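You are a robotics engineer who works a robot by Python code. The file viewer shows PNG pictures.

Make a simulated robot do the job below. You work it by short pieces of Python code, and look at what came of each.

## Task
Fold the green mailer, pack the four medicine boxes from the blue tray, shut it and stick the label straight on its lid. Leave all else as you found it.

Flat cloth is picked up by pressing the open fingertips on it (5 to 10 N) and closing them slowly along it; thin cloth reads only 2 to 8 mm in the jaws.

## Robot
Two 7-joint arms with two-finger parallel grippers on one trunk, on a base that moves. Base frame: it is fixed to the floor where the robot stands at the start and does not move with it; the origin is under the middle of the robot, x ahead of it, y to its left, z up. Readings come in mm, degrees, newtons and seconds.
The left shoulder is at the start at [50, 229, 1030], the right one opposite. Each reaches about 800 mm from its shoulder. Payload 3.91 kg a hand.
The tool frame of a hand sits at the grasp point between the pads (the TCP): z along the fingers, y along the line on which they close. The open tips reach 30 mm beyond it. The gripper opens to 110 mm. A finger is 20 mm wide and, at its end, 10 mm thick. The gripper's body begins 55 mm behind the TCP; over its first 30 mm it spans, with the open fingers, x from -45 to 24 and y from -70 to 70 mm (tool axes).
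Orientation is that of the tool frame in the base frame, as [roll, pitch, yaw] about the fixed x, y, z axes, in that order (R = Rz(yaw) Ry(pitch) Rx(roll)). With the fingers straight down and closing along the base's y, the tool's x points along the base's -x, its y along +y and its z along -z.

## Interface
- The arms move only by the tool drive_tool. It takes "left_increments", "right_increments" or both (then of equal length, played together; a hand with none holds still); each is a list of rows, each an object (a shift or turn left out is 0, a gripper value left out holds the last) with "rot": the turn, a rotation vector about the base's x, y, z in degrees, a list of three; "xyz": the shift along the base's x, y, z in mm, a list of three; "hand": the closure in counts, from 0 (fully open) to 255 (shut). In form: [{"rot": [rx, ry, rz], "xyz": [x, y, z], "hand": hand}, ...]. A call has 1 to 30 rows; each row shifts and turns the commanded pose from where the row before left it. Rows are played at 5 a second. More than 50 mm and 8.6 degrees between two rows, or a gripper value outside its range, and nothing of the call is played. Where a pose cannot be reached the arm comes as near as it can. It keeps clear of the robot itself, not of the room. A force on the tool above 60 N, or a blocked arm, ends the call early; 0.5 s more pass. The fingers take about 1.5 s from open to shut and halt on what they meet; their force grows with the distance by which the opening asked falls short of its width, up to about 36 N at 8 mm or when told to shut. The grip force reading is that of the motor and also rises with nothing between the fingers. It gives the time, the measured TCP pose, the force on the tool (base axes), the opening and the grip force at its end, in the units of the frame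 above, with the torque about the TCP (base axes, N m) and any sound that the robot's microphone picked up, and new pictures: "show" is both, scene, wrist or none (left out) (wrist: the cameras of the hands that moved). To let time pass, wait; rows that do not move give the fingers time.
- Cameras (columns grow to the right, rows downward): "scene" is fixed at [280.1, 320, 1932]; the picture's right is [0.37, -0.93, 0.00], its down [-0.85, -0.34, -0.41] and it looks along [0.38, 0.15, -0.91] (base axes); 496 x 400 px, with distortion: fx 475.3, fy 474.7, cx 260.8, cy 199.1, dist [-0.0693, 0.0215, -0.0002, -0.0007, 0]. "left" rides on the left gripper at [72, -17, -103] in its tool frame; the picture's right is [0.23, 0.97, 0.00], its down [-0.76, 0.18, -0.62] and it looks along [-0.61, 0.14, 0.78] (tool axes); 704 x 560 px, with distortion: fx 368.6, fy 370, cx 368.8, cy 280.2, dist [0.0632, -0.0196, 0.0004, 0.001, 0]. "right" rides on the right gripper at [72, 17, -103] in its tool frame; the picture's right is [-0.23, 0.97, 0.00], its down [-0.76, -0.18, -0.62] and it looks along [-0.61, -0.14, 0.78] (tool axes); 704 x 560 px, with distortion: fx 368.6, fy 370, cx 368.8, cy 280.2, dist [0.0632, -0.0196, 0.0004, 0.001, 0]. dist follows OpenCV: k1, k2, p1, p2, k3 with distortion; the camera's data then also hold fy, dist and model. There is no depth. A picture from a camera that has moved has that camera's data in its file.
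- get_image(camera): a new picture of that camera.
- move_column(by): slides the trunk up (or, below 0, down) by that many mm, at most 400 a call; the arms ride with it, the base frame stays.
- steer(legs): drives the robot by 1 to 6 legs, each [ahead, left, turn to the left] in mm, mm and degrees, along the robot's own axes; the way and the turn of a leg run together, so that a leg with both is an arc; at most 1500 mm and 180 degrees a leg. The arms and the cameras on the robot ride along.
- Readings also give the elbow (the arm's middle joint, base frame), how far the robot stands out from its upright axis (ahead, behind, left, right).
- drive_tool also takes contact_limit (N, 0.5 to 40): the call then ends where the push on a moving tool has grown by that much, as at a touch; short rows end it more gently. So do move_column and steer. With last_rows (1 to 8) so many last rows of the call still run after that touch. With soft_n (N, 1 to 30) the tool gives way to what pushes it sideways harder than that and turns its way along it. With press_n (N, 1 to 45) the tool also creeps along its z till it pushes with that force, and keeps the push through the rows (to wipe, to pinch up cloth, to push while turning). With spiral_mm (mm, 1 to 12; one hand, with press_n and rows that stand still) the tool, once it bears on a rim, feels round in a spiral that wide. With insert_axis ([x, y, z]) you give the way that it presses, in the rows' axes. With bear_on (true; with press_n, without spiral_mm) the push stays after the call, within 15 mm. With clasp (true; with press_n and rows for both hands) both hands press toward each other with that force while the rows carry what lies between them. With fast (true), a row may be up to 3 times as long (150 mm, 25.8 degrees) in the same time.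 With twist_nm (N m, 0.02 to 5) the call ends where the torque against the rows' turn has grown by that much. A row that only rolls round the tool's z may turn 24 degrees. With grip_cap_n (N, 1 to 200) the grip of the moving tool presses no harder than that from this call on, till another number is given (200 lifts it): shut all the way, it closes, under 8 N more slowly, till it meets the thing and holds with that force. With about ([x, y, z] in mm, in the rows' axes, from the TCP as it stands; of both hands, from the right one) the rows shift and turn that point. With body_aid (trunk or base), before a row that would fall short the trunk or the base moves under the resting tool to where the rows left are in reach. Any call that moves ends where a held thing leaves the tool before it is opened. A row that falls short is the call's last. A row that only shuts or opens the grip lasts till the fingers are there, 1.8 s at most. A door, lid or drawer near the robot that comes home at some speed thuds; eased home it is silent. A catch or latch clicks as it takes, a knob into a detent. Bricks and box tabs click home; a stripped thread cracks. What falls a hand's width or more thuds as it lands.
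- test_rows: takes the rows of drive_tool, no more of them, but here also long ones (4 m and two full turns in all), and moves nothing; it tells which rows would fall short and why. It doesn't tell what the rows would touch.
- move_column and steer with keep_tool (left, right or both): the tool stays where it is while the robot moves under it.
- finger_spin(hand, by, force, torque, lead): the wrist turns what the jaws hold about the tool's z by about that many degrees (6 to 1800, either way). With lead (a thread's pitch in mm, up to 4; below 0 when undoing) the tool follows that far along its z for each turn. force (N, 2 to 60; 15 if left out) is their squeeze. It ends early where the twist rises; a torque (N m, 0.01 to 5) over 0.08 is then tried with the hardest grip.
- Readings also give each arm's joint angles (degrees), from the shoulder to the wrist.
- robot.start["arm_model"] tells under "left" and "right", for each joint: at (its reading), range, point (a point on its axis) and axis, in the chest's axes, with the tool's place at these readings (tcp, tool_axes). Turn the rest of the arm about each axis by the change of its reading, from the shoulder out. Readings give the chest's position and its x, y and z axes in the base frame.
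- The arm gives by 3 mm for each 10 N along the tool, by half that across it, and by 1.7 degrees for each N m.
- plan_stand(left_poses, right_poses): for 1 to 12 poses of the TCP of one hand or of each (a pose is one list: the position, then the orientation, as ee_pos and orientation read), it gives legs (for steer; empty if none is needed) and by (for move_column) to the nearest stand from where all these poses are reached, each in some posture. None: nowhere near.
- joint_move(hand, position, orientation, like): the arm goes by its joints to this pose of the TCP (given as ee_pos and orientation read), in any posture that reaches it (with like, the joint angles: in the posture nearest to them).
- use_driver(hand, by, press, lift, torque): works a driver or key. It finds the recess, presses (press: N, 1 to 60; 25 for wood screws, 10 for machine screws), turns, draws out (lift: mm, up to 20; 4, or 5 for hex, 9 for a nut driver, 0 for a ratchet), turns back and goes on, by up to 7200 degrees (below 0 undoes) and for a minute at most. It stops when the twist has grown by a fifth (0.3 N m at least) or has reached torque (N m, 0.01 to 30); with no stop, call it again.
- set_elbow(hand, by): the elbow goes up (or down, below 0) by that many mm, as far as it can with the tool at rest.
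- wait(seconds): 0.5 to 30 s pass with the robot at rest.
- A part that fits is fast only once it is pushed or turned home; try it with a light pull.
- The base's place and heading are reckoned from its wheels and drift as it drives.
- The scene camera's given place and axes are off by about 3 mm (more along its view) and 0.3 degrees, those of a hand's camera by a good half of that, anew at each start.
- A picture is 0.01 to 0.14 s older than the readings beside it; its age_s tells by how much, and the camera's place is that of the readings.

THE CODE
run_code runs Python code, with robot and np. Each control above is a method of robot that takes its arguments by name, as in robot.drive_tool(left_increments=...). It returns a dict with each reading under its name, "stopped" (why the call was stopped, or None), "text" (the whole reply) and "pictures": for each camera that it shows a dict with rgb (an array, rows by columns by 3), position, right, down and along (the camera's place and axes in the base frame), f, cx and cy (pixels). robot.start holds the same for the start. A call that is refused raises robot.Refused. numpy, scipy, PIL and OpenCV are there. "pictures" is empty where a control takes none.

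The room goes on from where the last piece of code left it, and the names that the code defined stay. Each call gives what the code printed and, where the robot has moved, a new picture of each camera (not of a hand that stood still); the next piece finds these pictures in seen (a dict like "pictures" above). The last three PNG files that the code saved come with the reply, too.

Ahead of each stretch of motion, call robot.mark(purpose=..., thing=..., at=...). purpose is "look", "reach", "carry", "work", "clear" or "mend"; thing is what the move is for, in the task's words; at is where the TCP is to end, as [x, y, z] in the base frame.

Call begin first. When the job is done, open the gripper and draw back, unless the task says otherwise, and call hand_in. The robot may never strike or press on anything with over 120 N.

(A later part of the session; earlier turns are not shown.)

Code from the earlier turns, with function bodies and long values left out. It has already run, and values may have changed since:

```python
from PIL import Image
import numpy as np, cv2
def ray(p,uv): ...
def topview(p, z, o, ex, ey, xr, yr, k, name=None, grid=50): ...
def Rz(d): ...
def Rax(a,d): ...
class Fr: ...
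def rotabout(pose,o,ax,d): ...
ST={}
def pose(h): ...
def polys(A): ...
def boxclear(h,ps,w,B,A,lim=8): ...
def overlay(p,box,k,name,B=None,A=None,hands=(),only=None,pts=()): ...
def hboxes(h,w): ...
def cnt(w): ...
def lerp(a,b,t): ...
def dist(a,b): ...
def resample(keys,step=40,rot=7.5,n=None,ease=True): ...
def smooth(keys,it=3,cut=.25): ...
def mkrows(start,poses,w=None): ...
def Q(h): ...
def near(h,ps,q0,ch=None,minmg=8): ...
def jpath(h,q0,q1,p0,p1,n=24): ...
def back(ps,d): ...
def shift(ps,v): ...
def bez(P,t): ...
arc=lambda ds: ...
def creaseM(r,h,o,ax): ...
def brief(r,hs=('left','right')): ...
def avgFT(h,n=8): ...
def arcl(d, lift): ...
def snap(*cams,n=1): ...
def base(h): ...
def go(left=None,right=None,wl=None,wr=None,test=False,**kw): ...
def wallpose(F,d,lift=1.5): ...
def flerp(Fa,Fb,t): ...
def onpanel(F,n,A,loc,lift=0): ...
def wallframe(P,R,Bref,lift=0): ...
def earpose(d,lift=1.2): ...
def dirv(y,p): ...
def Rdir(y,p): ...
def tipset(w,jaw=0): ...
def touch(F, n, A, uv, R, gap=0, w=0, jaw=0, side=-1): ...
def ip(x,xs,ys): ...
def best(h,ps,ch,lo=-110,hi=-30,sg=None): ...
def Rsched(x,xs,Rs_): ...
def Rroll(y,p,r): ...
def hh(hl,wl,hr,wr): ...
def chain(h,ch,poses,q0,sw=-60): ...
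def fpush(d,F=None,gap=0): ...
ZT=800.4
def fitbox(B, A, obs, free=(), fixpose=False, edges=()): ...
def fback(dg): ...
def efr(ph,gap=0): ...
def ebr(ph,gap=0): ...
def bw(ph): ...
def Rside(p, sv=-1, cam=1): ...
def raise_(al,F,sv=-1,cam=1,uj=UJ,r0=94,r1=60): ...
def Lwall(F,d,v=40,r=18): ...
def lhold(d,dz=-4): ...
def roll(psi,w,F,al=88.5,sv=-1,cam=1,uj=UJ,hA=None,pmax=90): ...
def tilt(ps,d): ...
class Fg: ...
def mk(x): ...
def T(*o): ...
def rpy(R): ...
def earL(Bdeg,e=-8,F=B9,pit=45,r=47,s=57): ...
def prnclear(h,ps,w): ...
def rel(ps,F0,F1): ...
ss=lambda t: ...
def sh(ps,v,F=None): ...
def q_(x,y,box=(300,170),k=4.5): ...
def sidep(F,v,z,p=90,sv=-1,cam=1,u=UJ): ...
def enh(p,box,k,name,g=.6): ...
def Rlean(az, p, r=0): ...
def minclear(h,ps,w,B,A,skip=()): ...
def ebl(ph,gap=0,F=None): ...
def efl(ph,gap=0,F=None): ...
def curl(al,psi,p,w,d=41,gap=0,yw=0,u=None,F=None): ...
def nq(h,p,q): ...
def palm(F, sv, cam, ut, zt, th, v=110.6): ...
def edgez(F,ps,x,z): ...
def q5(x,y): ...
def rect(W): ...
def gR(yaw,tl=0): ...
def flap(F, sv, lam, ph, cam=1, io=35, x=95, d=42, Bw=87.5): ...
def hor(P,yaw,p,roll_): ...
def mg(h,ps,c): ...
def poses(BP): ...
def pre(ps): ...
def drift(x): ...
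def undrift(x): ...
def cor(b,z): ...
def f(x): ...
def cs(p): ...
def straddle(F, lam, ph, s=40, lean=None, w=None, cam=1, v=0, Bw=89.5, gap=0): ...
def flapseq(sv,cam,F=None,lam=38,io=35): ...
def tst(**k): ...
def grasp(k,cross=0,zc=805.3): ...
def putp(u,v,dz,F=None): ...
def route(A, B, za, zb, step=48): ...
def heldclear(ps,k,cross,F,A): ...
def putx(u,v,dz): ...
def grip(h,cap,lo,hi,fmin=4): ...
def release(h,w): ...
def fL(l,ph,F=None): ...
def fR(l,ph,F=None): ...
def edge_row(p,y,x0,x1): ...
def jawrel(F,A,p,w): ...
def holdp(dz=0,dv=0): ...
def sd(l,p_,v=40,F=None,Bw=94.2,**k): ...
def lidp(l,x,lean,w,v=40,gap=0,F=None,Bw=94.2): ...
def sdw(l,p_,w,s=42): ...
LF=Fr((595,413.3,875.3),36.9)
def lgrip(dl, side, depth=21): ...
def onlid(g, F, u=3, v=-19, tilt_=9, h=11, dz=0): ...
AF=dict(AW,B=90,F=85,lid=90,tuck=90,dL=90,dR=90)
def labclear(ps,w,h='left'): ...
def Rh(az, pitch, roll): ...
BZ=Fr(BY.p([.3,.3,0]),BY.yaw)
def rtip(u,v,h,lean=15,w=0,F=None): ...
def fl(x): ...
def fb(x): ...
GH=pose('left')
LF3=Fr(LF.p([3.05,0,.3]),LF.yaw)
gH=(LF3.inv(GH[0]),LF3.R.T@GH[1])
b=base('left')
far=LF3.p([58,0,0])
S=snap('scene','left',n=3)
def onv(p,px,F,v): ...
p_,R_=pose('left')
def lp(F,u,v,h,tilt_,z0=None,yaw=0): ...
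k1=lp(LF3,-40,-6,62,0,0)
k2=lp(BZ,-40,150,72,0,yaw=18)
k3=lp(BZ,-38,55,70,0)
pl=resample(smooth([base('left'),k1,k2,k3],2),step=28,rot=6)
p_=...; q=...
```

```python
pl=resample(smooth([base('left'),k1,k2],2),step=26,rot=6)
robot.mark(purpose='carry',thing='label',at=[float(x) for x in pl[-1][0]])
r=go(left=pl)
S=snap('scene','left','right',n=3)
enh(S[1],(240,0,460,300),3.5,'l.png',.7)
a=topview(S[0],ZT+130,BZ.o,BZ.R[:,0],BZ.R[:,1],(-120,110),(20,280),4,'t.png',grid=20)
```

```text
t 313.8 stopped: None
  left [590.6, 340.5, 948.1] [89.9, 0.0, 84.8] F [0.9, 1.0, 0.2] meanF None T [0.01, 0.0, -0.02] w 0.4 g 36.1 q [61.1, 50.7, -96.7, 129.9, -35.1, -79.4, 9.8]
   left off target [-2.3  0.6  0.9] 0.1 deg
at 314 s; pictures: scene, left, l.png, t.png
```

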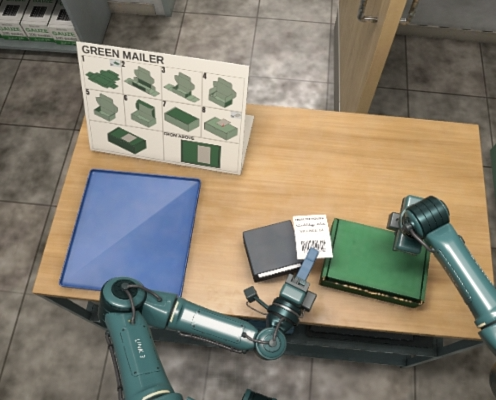

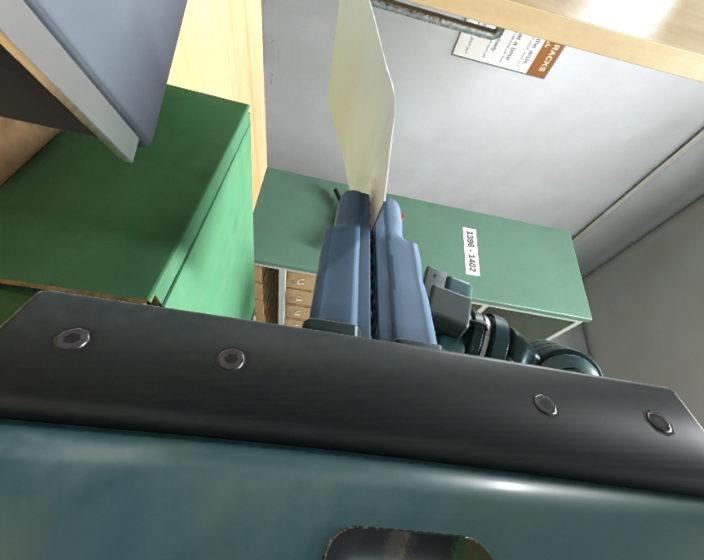

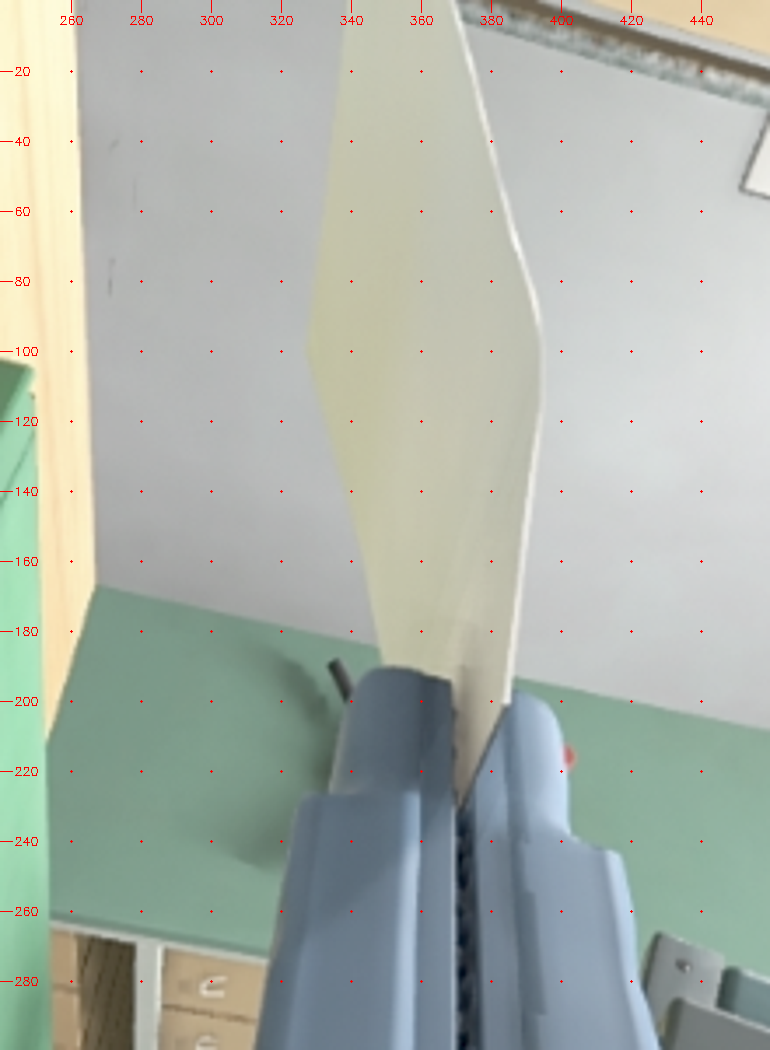

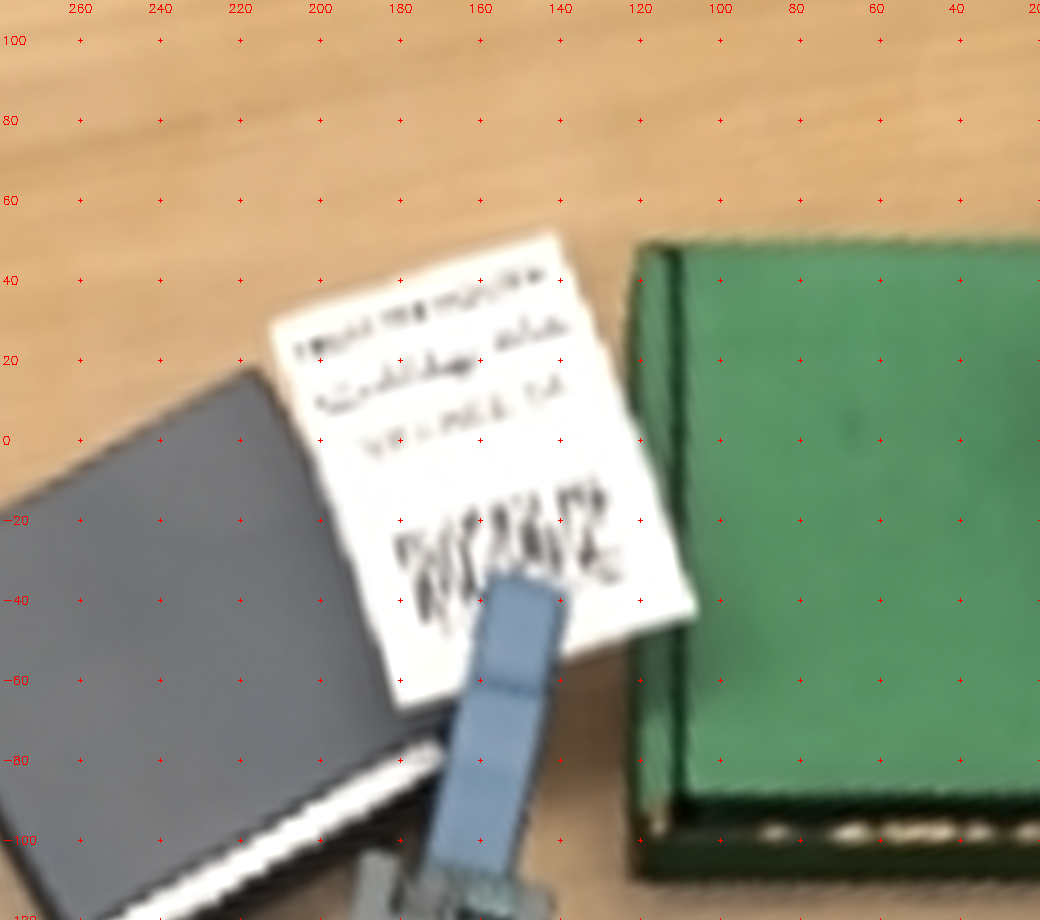

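```python
class F3:
    def __init__(s,o,R): s.o=o;s.R=R
    def p(s,x): return s.o+s.R@np.array(x,float)
    def inv(s,x): return s.R.T@(np.array(x,float)-s.o)
def labF(ps):
    R=ps[1]@gH[1].T;return F3(ps[0]-R@gH[0],R)
FLb=labF(pose('left'))
for px in [(385,200),(390,155),(394,120),(394,95),(386,65),(378,32),(370,1)]: print('L',onv(S[1],px,FLb,38).round(1))
for px in [(349,188),(345,165),(340,143),(334,120),(327.5,98)]: print('R',onv(S[1],px,FLb,-38).round(1))
print(BZ.inv(FLb.p([-40,0,0])))
enh(S[1],(310,0,410,210),5,'l.png',1.4)
```

```text
L [-55.6  38.   -1.4]
L [-39.8  38.   -1.4]
L [-26.4  38.   -1.3]
L [-16.4  38.   -2.2]
L [-4.6 38.  -6. ]
L [  9.2  38.  -10.1]
L [ 22.8  38.  -14.4]
R [ -0.3 -38.   -7.7]
R [ 13.4 -38.  -11.7]
R [ 26.9 -38.  -16.2]
R [ 41.4 -38.  -21.6]
R [ 55.7 -38.  -27.4]
[-42.2  150.84 147.9 ]
at 314 s; pictures: l.png
```

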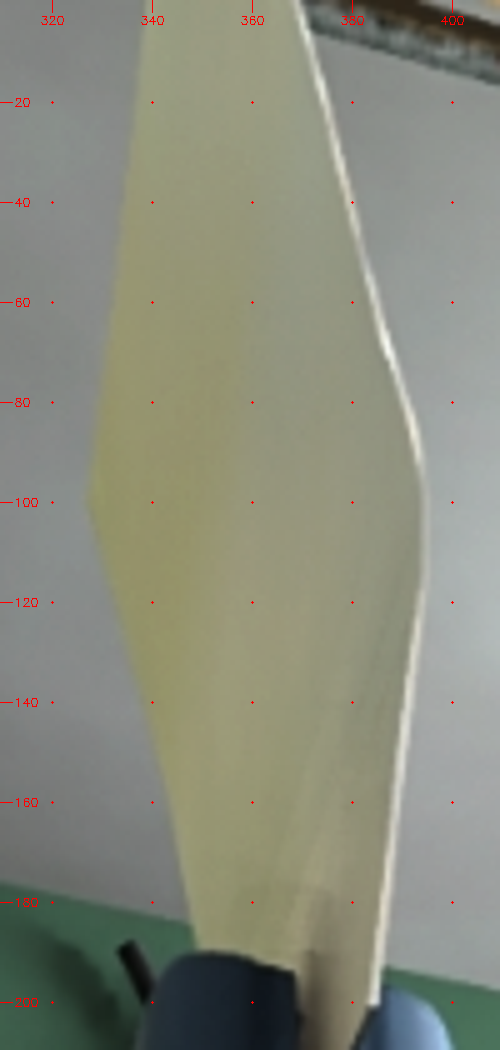

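```python
AF2=dict(AF);AF2['F']=83.5
UC,VC=2.5,-19.5
k3=lp(BZ,-37,60,56,0,yaw=5)
k4=lp(BZ,UC-36,VC+6,43,2)
k5=lp(BZ,UC-36,VC,37,3)
pl=resample(smooth([base('left'),k3,k4,k5],2),step=28,rot=6)
lay=[lp(BZ,UC+u,VC,h,t) for u,h,t in ((-35.5,31,3.5),(-36.5,25,5),(-37.8,19,7),(-38.6,14,9))]
q=Q('left')
for p_ in pl+lay:
    q,t=nq('left',p_,q);tipp=p_[0]+p_[1]@[0,0,30]
    print(p_[0].round(),BZ.inv(tipp).round(),round(prnclear('left',p_,0)),minclear('left',p_,0,BZ,AF2,skip=('lid','F','tuck')),minclear('left',p_,0,BZ,AF2),hh(p_,0,pose('right'),0),q.round(),t)
go(left=pl+lay,test=True)
```

```text
[595. 327. 945.] [-41. 134. 144.] 30 (54, 'body/F') (54, 'body/F') 129 [ 61.  49. -96. 128. -35. -78.   9.] 
[600. 300. 940.] [-40. 105. 139.] 28 (44, 'body/F') (44, 'body/F') 110 [ 62.  45. -98. 126. -35. -75.  10.] 
[605. 274. 934.] [-39.  76. 134.] 24 (32, 'body/F') (32, 'body/F') 94 [ 63.  42. -99. 123. -35. -72.  11.] 
[610. 247. 929.] [-38.  48. 129.] 22 (23, 'body/F') (23, 'body/F') 80 [  64.   38. -100.  120.  -35.  -69.   12.] 
[615. 221. 925.] [-37.  19. 124.] 24 (20, 'body/F') (20, 'body/F') 75 [  65.   34. -100.  116.  -33.  -68.   12.] 
[620. 194. 920.] [-36.  -8. 118.] 30 (17, 'body/F') (17, 'body/F') 69 [  66.   30. -101.  113.  -32.  -67.   13.] 
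[622. 182. 914.] [-35. -21. 112.] 35 (17, 'body/F') (17, 'body/F') 71 [  66.   28. -101.  111.  -31.  -67.   14.] 
[622. 182. 908.] [-35. -21. 106.] 35 (16, 'body/F') (16, 'body/F') 72 [  66.   28. -102.  110.  -31.  -66.   14.] 
[621. 182. 903.] [-36. -21. 100.] 36 (18, 'body/F') (13, 'F-/lid') 75 [  66.   27. -102.  110.  -30.  -66.   14.] 
[620. 182. 898.] [-37. -21.  94.] 37 (20, 'body/F') (8, 'F-/lid') 78 [  66.   27. -102.  110.  -28.  -66.   15.] 
[619. 182. 894.] [-38. -21.  89.] 37 (21, 'body/F') (3, 'F-/lid') 81 [  66.   27. -102.  111.  -26.  -65.   15.] 
11 rows; every row is in reach
at 314 s; pictures: scene
```

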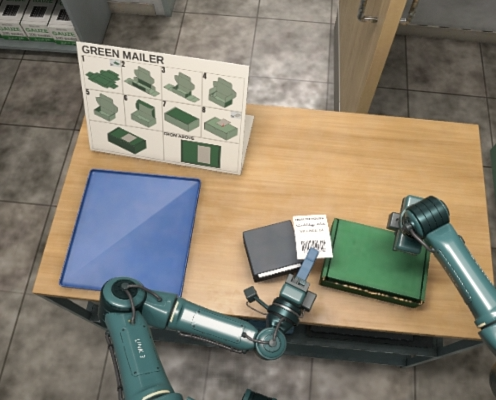

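```python
k3=lp(BZ,-37,60,60,0,yaw=5)
k4=lp(BZ,UC-36,VC+8,47,1)
k5=lp(BZ,UC-36,VC,41,2)
pl=resample(smooth([base('left'),k3,k4,k5],2),step=24,rot=6)
robot.mark(purpose='carry',thing='label',at=[float(x) for x in pl[-1][0]])
r=go(left=pl)
S=snap('scene','left','right',n=3)
FLb=labF(pose('left'));print(BZ.inv(FLb.p([-40,0,0])),BZ.inv(FLb.p([53,0,-26])))
Image.fromarray(S[2]['rgb']).save('r.png')
a=topview(S[2],ZT+87,BZ.o,BZ.R[:,0],BZ.R[:,1],(-100,100),(-110,70),5,'t.png',grid=20)
```

```text
t 316.6 stopped: None
  left [620.9, 181.8, 917.5] [91.7, 0.8, 67.1] F [1.2, 0.2, -0.5] meanF None T [-0.03, 0.0, 0.0] w 0.4 g 35.5 q [62.2, 28.4, -96.7, 111.2, -32.6, -65.1, 9.8]
   left off target [-0.9 -0.2  0.3] 0.2 deg
[-34.35 -19.52 116.29] [ 57.68 -19.15  87.05]
at 317 s; pictures: scene, left, r.png, t.png
```

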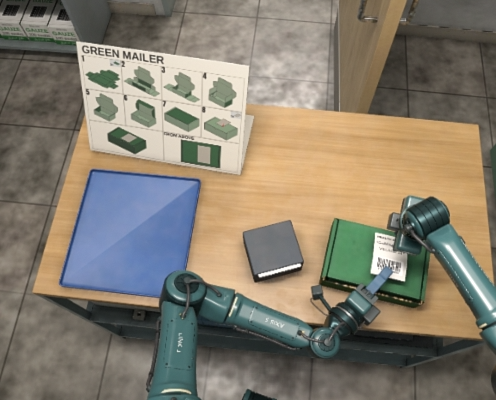

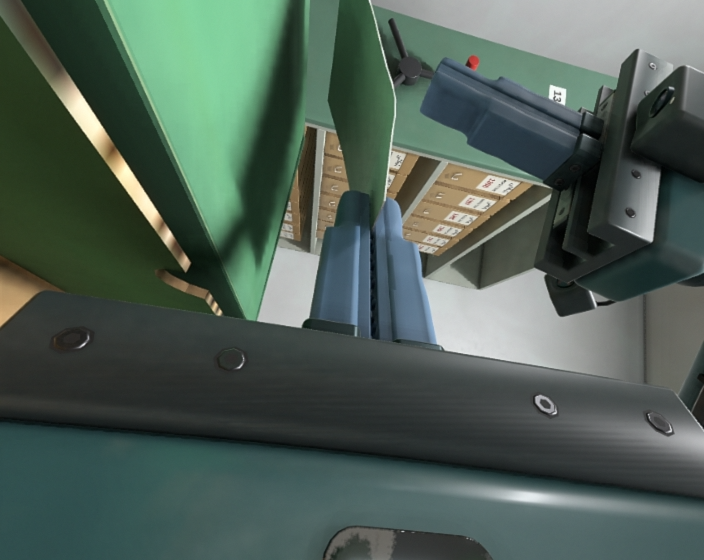

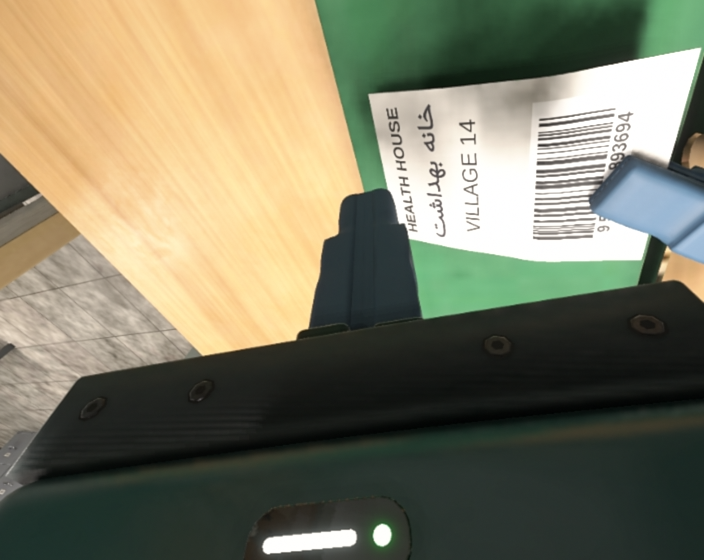

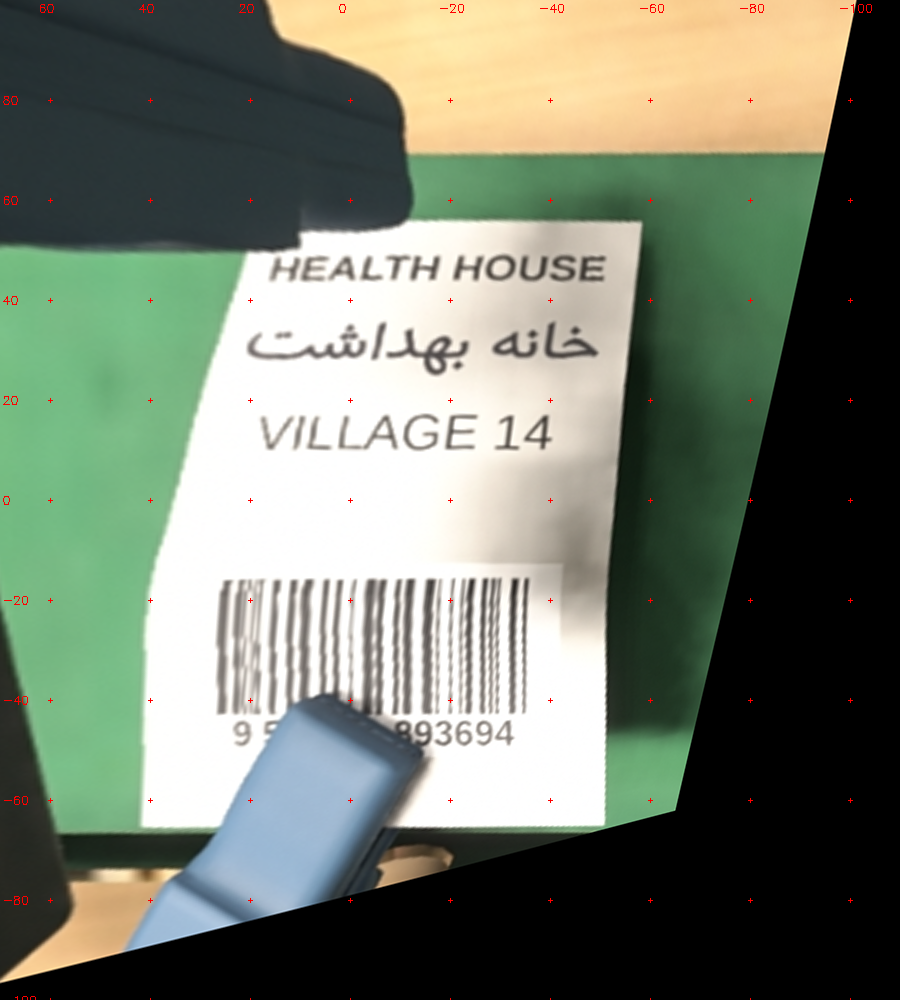

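```python
lay=[lp(BZ,u,VC,h,t) for u,h,t in ((-32,36,2.5),(-31.5,31,3.5),(-33,26,5),(-34.6,21,6.5),(-35.6,17,8),(-36,14.5,9))]
pr=resample([base('right'),rtip(41,-21,12,14)],n=len(lay))
print([hh(a,0,b,0) for a,b in zip(lay,pr)])
robot.mark(purpose='carry',thing='label',at=[float(x) for x in lay[-1][0]])
r=go(left=lay,right=pr)
S=snap('left','right',n=2)
FLb=labF(pose('left'));print(BZ.inv(FLb.p([-40,0,0])))
a=topview(S[1],ZT+76,BZ.o,BZ.R[:,0],BZ.R[:,1],(-100,100),(-110,70),5,'t.png',grid=20)
```

```text
[66, 63, 61, 60, 59, 56]
t 318.3 stopped: None
  left [619.0, 181.8, 894.0] [98.0, 4.5, 67.2] F [0.3, -0.6, -0.1] meanF None T [-0.01, -0.02, -0.02] w 0.4 g 36.0 q [62.3, 28.5, -96.8, 111.2, -25.8, -63.7, 10.6]
  right [722.9, 180.1, 917.2] [-165.7, 0.1, -82.9] F [0.0, -0.2, 0.7] meanF None T [-0.04, 0.02, 0.0] w 0.0 g 27.8 q [95.5, 3.6, -103.2, 55.3, -87.9, 72.2, 134.1]
   left off target [-0.6  0.  -0.1] 0.3 deg
   right off target [-0.9  1.1 -0.8] 0.3 deg
[-36.61 -19.38  89.27]
at 318 s; pictures: scene, right, left, t.png
```

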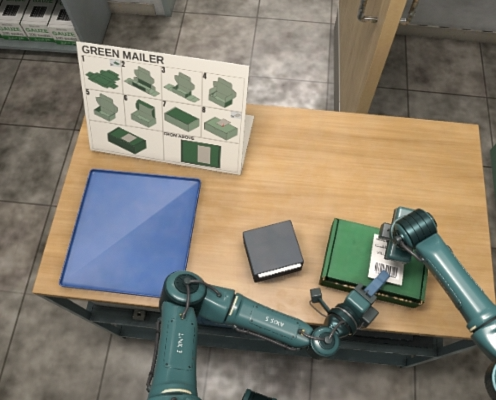

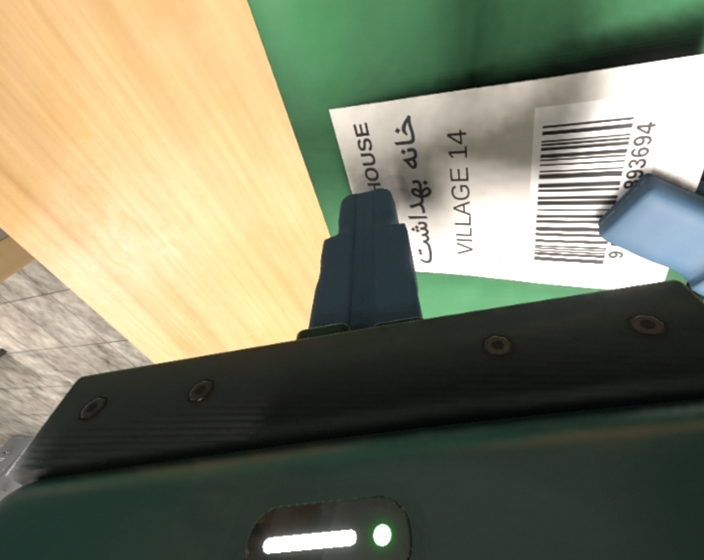

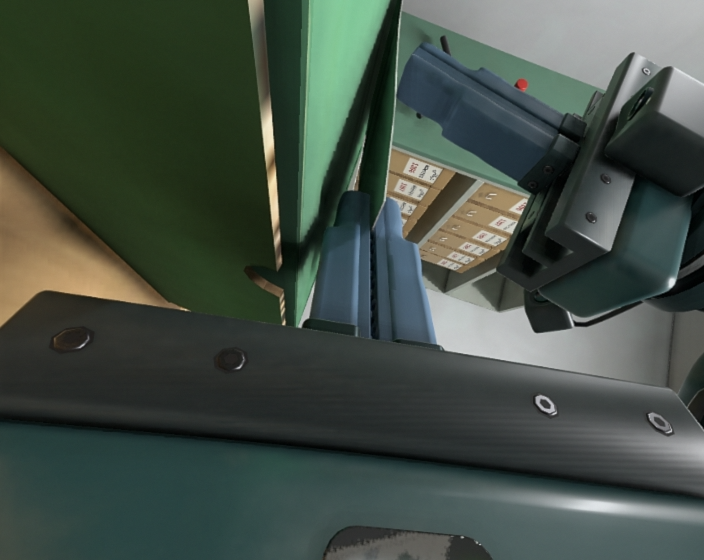

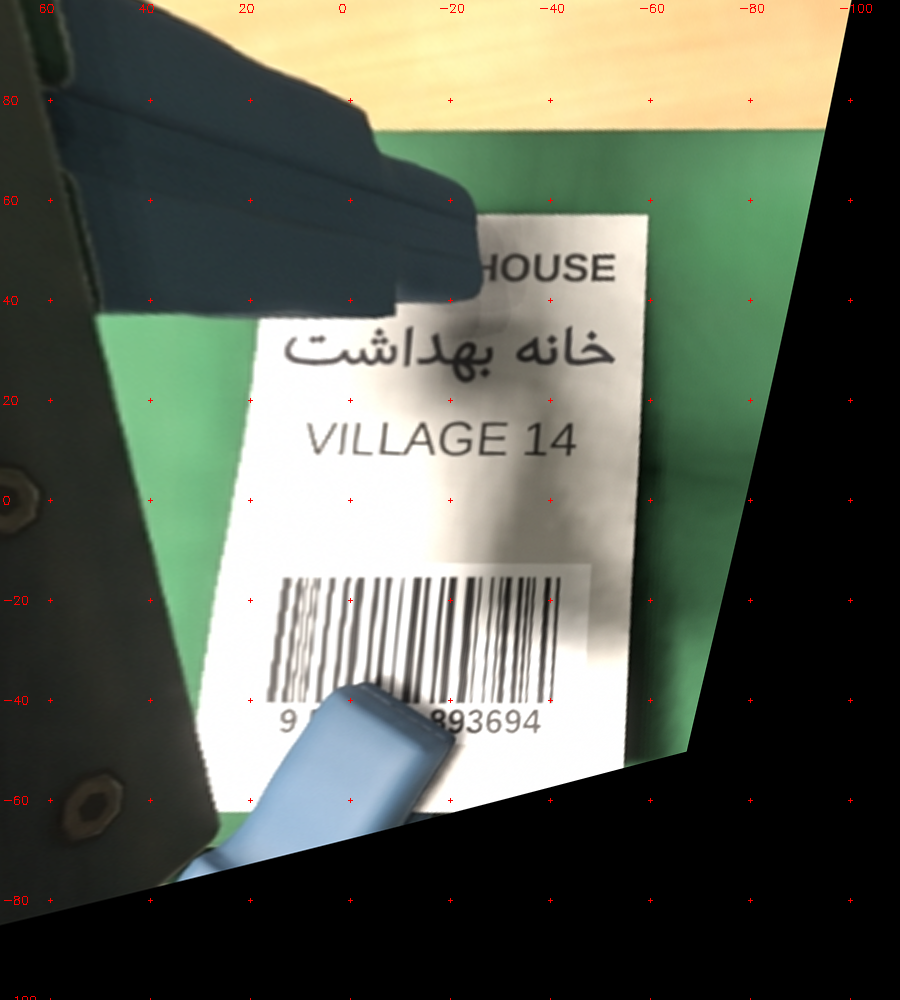

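```python
pr=[rtip(41,-21,h,14) for h in (7,3,1,-1,-2.5,-4)]
robot.mark(purpose='work',thing='label',at=[float(x) for x in pr[-1][0]])
r=go(right=pr,contact_limit=9)
S=snap('left','right',n=2)
print(ST['left_wrist_force'])
enh(S[0],(280,0,460,260),4,'l.png',.7)
a=topview(S[1],ZT+76,BZ.o,BZ.R[:,0],BZ.R[:,1],(-100,100),(-110,70),5,'t.png',grid=20)
```

```text
t 319.6 stopped: None
  right [723.9, 178.5, 905.3] [-165.8, 0.1, -82.9] F [-2.6, -0.3, 4.9] meanF None T [-0.04, 0.09, 0.02] w 0.0 g 27.6 q [94.3, 3.4, -103.7, 54.8, -88.4, 71.1, 133.9]
   right off target [ 0.1 -0.5  3.3] 0.2 deg
[1.5, -0.5, -0.1]
at 320 s; pictures: scene, right, l.png, t.png
```

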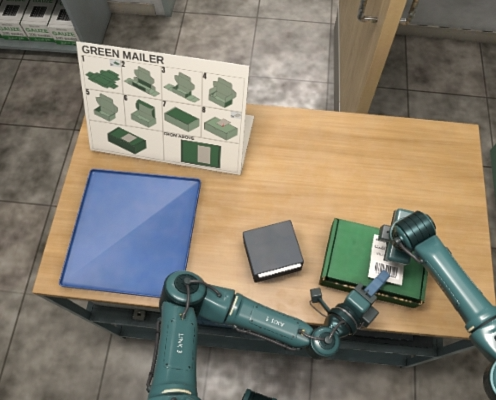

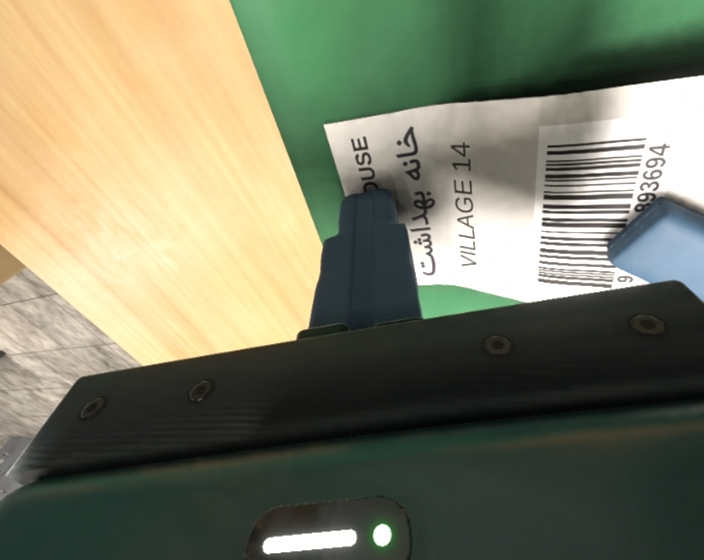

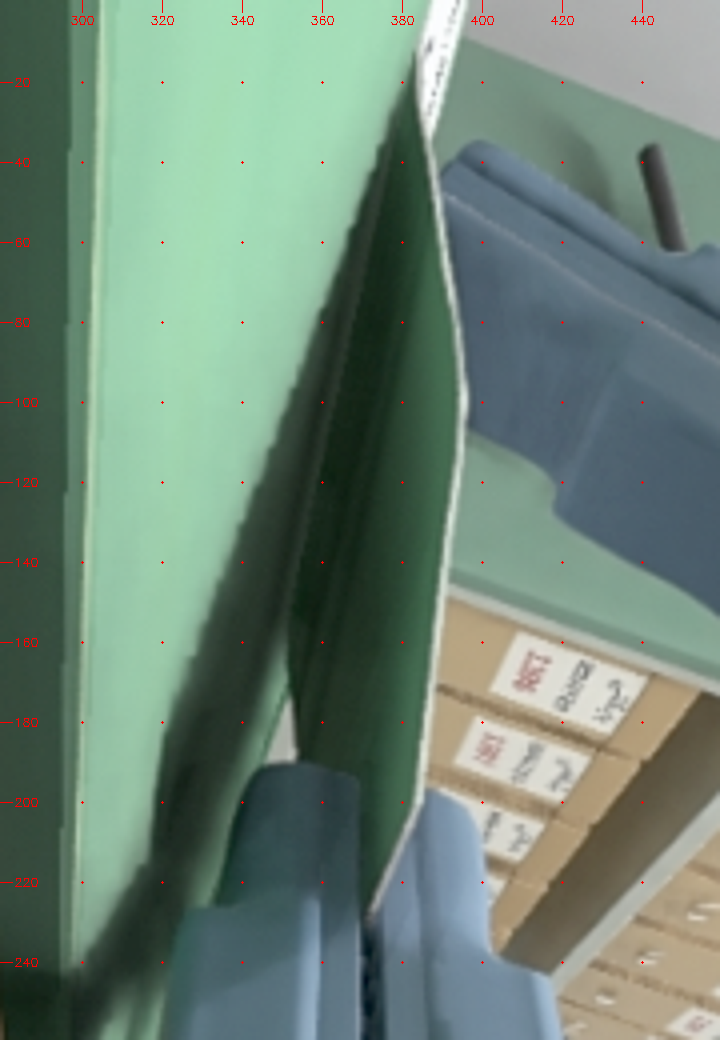

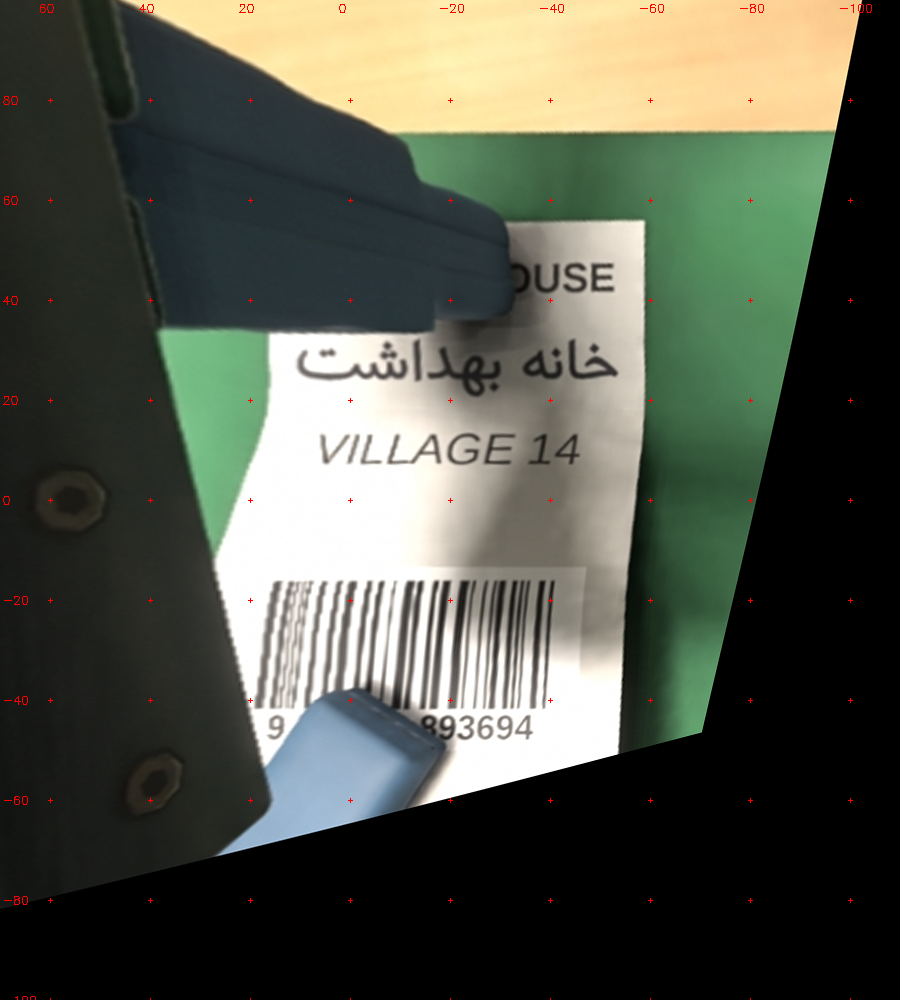

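```python
b=base('left')
o1=shift(b,BZ.R@[-14,0,.7]);o2=shift(b,BZ.R@[-30,0,1.5]);o3=shift(b,BZ.R@[-46,0,4])
LREST=(BZ.p([-150,75,160]),Rh(-14,10,90))
out=[shift(b,BZ.R@[-5,0,.3]),o1,o2]+resample(smooth([o2,o3,LREST],2),step=28,rot=6)
wo=[6,6,6,8]+list(np.linspace(12,70,len(out)-4))
q=Q('left')
for p_,w in zip(out,wo):
    q,t=nq('left',p_,q);tipp=p_[0]+p_[1]@[0,0,30]
    print(p_[0].round(),round(w),BZ.inv(tipp).round(),round(prnclear('left',p_,w)),minclear('left',p_,w,BZ,AF2),hh(p_,w,pose('right'),0),hh(p_,w,rtip(-41,-21,0,12),0),q.round(),t)
go(left=out,wl=wo,test=True)
print(minclear('left',pose('left'),6,BZ,AF2))
```

```text
[614. 181. 895.] 6 [-43. -21.  90.] 41 (2, 'F-/lid') 43 -5 [ 62.  28. -97. 112. -26. -65.  10.] 
[605. 180. 895.] 6 [-52. -21.  90.] 49 (3, 'f-/lid') 45 -4 [ 62.  28. -98. 113. -27. -66.  10.] 
[590. 178. 896.] 6 [-68. -21.  91.] 62 (4, 'f-/lid') 53 5 [ 62.  28. -99. 116. -27. -69.  11.] 
[578. 178. 899.] 8 [-79. -19.  94.] 72 (8, 'f-/F') 58 15 [  62.   28. -100.  118.  -27.  -72.   10.] 
[564. 193. 912.] 12 [-92.  -2. 107.] 81 (20, 'f-/F') 61 18 [  63.   30. -101.  123.  -26.  -77.    8.] 
[552. 209. 926.] 26 [-101.   17.  121.] 88 (31, 'f-/F') 67 6 [  64.   32. -101.  128.  -24.  -81.    6.] 
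[541. 226. 939.] 41 [-109.   36.  134.] 96 (42, 'f-/F') 76 22 [  65.   34. -100.  133.  -22.  -86.    3.] 
[530. 243. 953.] 56 [-118.   55.  148.] 104 (54, 'f-/F') 86 33 [  66.   35. -100.  138.  -21.  -90.    1.] 
[524. 251. 960.] 70 [-122.   64.  155.] 99 (58, 'f-/F') 90 39 [ 66.  36. -99. 140. -20. -92.   0.] 
9 rows; every row is in reach
(2, 'F-/lid')
at 320 s; pictures: scene
```

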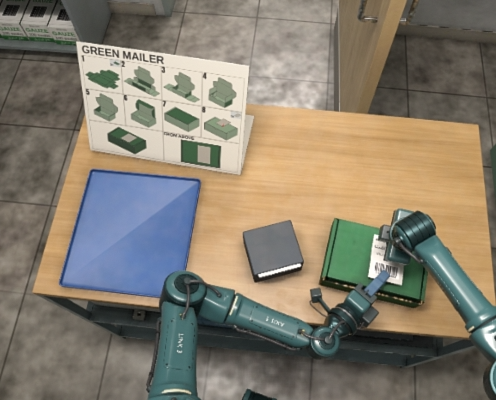

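```python
LREST=(BZ.p([-142,100,155]),Rh(-14,8,90))
pr=[rtip(40.5,-21,h,14) for h in (-5,-6)]
robot.mark(purpose='work',thing='label',at=[float(x) for x in pr[-1][0]])
r=go(right=pr)
out=[shift(b,BZ.R@[-5,0,.3]),o1,o2]+resample(smooth([o2,o3,LREST],2),step=28,rot=6)
wo=[6,6,6,8]+list(np.linspace(12,80,len(out)-4))
print(min(hh(p_,w,pose('right'),0) for p_,w in zip(out,wo)),min(prnclear('left',p_,w) for p_,w in zip(out,wo)),hh(out[-1],110,rtip(-41,-21,0,12),0))
robot.mark(purpose='clear',thing='label',at=[float(x) for x in LREST[0]])
if go(left=out,wl=wo,test=True):
    release('left',6)
    print(ST['left_wrist_force'],ST['right_wrist_force'])
    r=go(left=out,wl=wo)
    print(ST['right_wrist_force'])
    S=snap('left','right',n=2)
    a=topview(S[1],ZT+75.5,BZ.o,BZ.R[:,0],BZ.R[:,1],(-100,100),(-110,70),5,'t.png',grid=20)
```

```text
t 320.3 stopped: None
  right [723.7, 178.4, 905.0] [-165.6, 0.3, -82.9] F [1.1, 0.9, 8.0] meanF None T [0.03, -0.02, 0.0] w 0.0 g 27.8 q [94.3, 3.7, -103.7, 55.4, -88.7, 70.8, 134.3]
   right off target [ 0.4 -0.6  5. ] 0.5 deg
43 41.14330934060309 55
9 rows; every row is in reach
open 320.8 6.3
[0.1, 0.1, 0.4] [1.2, 0.8, 8.4]
t 323.6 stopped: None
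  left [530.3, 277.8, 955.1] [97.9, 0.0, 75.9] F [-1.6, 0.2, 1.4] meanF None T [0.0, -0.01, -0.01] w 79.6 g 0.1 q [61.9, 43.8, -97.4, 140.1, -25.8, -85.1, 0.5]
   left off target [ 1.4  0.8 -0.3] 0.1 deg
[-1.0, -0.1, 7.5]
at 324 s; pictures: scene, left, t.png
```

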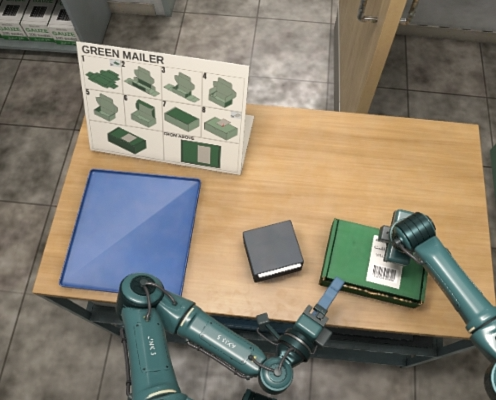

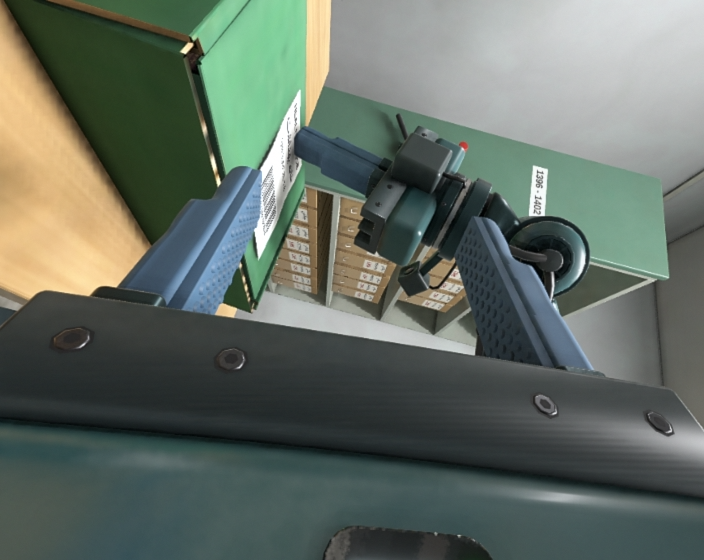

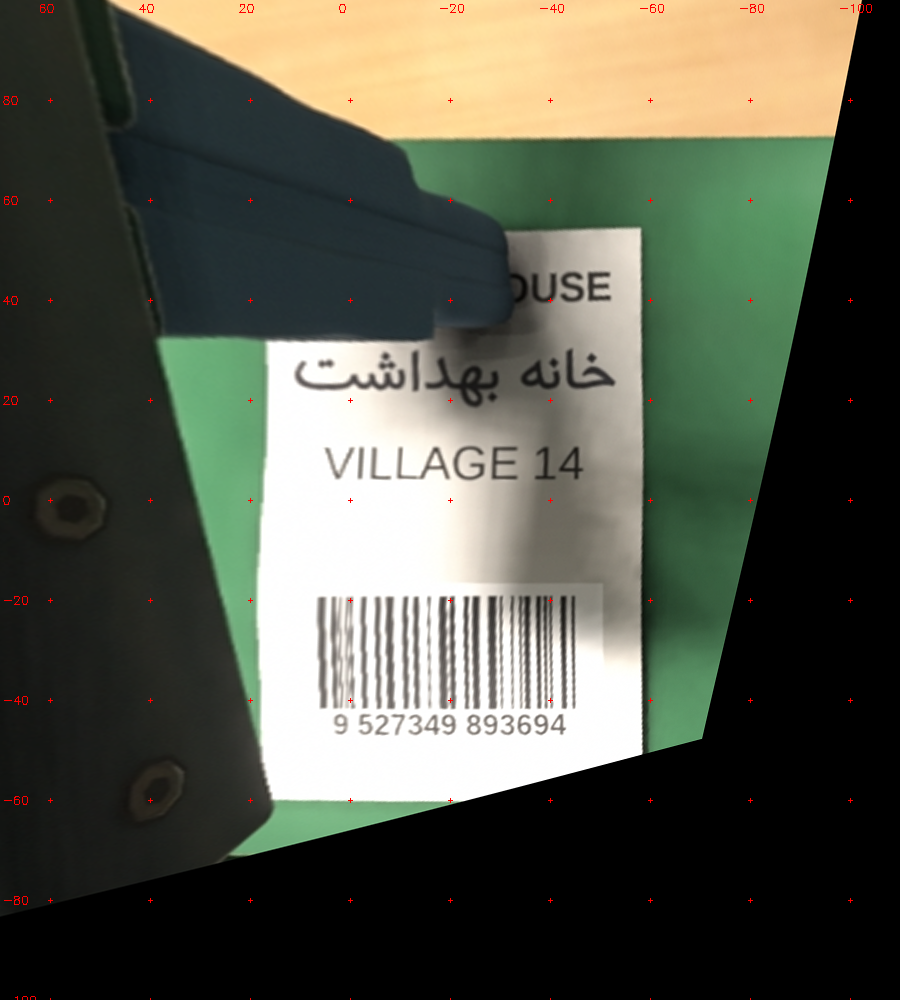

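```python
pr=[rtip(40,-21,2,14),rtip(32,-21,9,14),rtip(14,-21,10,13),rtip(0,-21,7,12),rtip(-3,-21,2,12),rtip(-3,-21,-2,12),rtip(-3,-21,-5,12),rtip(-3,-21,-7,12),rtip(-3,-21,-7,12),rtip(-3,-21,-7,12)]
robot.mark(purpose='work',thing='label',at=[float(x) for x in pr[-1][0]])
r=go(right=pr)
S=snap('left','right',n=2)
print(BZ.inv(pose('right')[0])-BZ.inv(rtip(-3,-21,0,12)[0]))
a=topview(S[1],ZT+75.5,BZ.o,BZ.R[:,0],BZ.R[:,1],(-100,100),(-110,70),5,'t.png',grid=20)
enh(S[0],(160,20,340,320),3.5,'l.png',.8)
```

```text
t 325.7 stopped: None
  right [682.1, 173.7, 902.9] [-167.9, 0.1, -82.9] F [0.0, -0.8, 5.3] meanF [-0.31, -0.57, 4.54] T [-0.04, 0.03, -0.05] w 0.0 g 27.9 q [95.8, 9.1, -104.4, 68.9, -89.3, 71.9, 142.2]
   right off target [ 0.9 -0.1  3.9] 0.2 deg
[ 0.86 -0.19 -3.09]
at 326 s; pictures: scene, right, t.png, l.png
```

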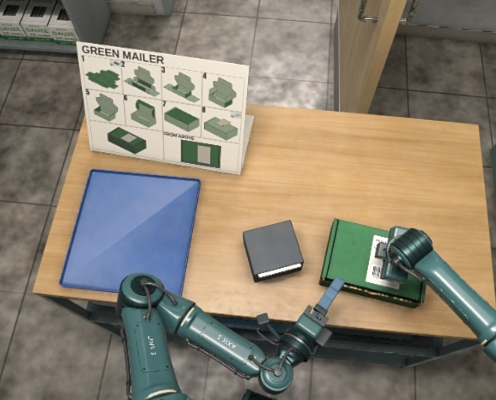

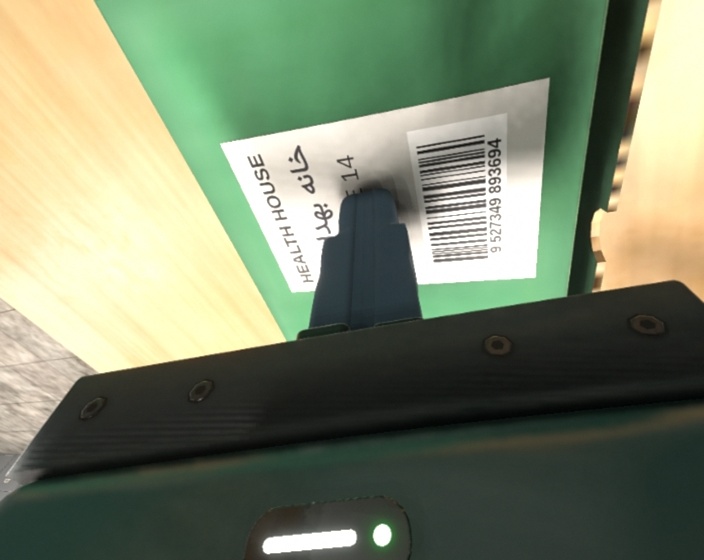

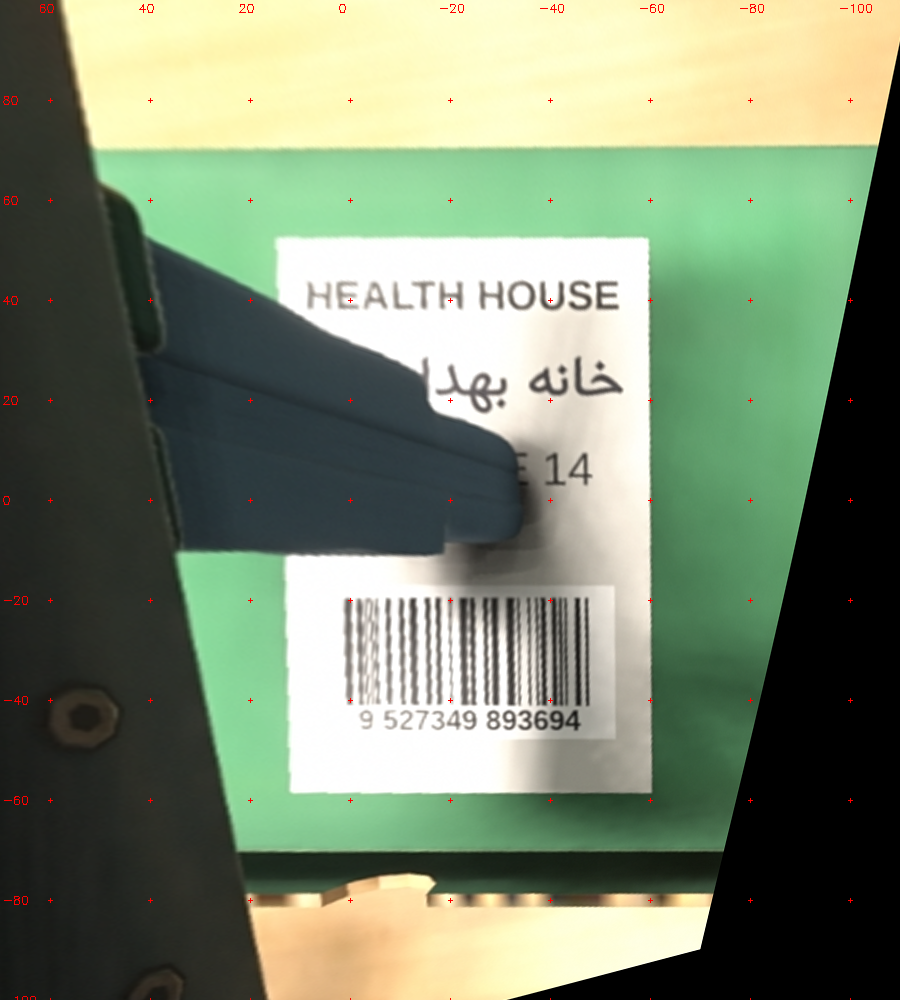

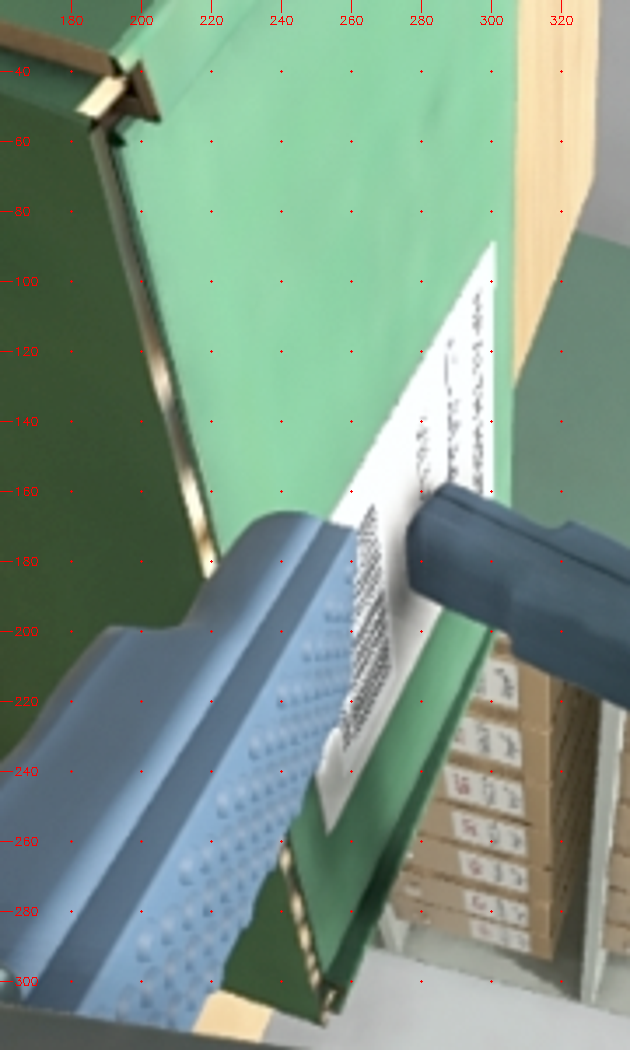

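```python
pr=[rtip(-4,-21,0,12),rtip(-11,-21,6,12),rtip(-27,-21,6,11),rtip(-38,-21,3,10),rtip(-41,-21,-2,10),rtip(-41,-21,-6,10),rtip(-41,-21,-9,10),rtip(-41,-21,-10.5,10),rtip(-41,-21,-10.5,10),rtip(-41,-21,-10.5,10)]
print(min(hh(pose('left'),80,p_,0) for p_ in pr))
robot.mark(purpose='work',thing='label',at=[float(x) for x in pr[-1][0]])
r=go(right=pr)
S=snap('left','right',n=2)
print(BZ.inv(pose('right')[0])-BZ.inv(rtip(-41,-21,0,10)[0]))
a=topview(S[1],ZT+72,BZ.o,BZ.R[:,0],BZ.R[:,1],(-100,100),(-110,70),5,'t.png',grid=20)
enh(S[0],(160,20,340,320),3.5,'l.png',.8)
```

```text
58
t 327.8 stopped: None
  right [644.6, 168.8, 901.2] [-169.7, 0.2, -82.9] F [-2.0, -0.4, 9.0] meanF [-1.3, 0.14, 9.01] T [0.03, 0.1, 0.02] w 0.0 g 28.1 q [98.1, 12.7, -106.2, 79.1, -88.1, 71.7, 148.1]
   right off target [ 0.  -0.5  5.7] 0.4 deg
[-0.03 -0.49 -4.79]
at 328 s; pictures: scene, right, t.png, l.png
```

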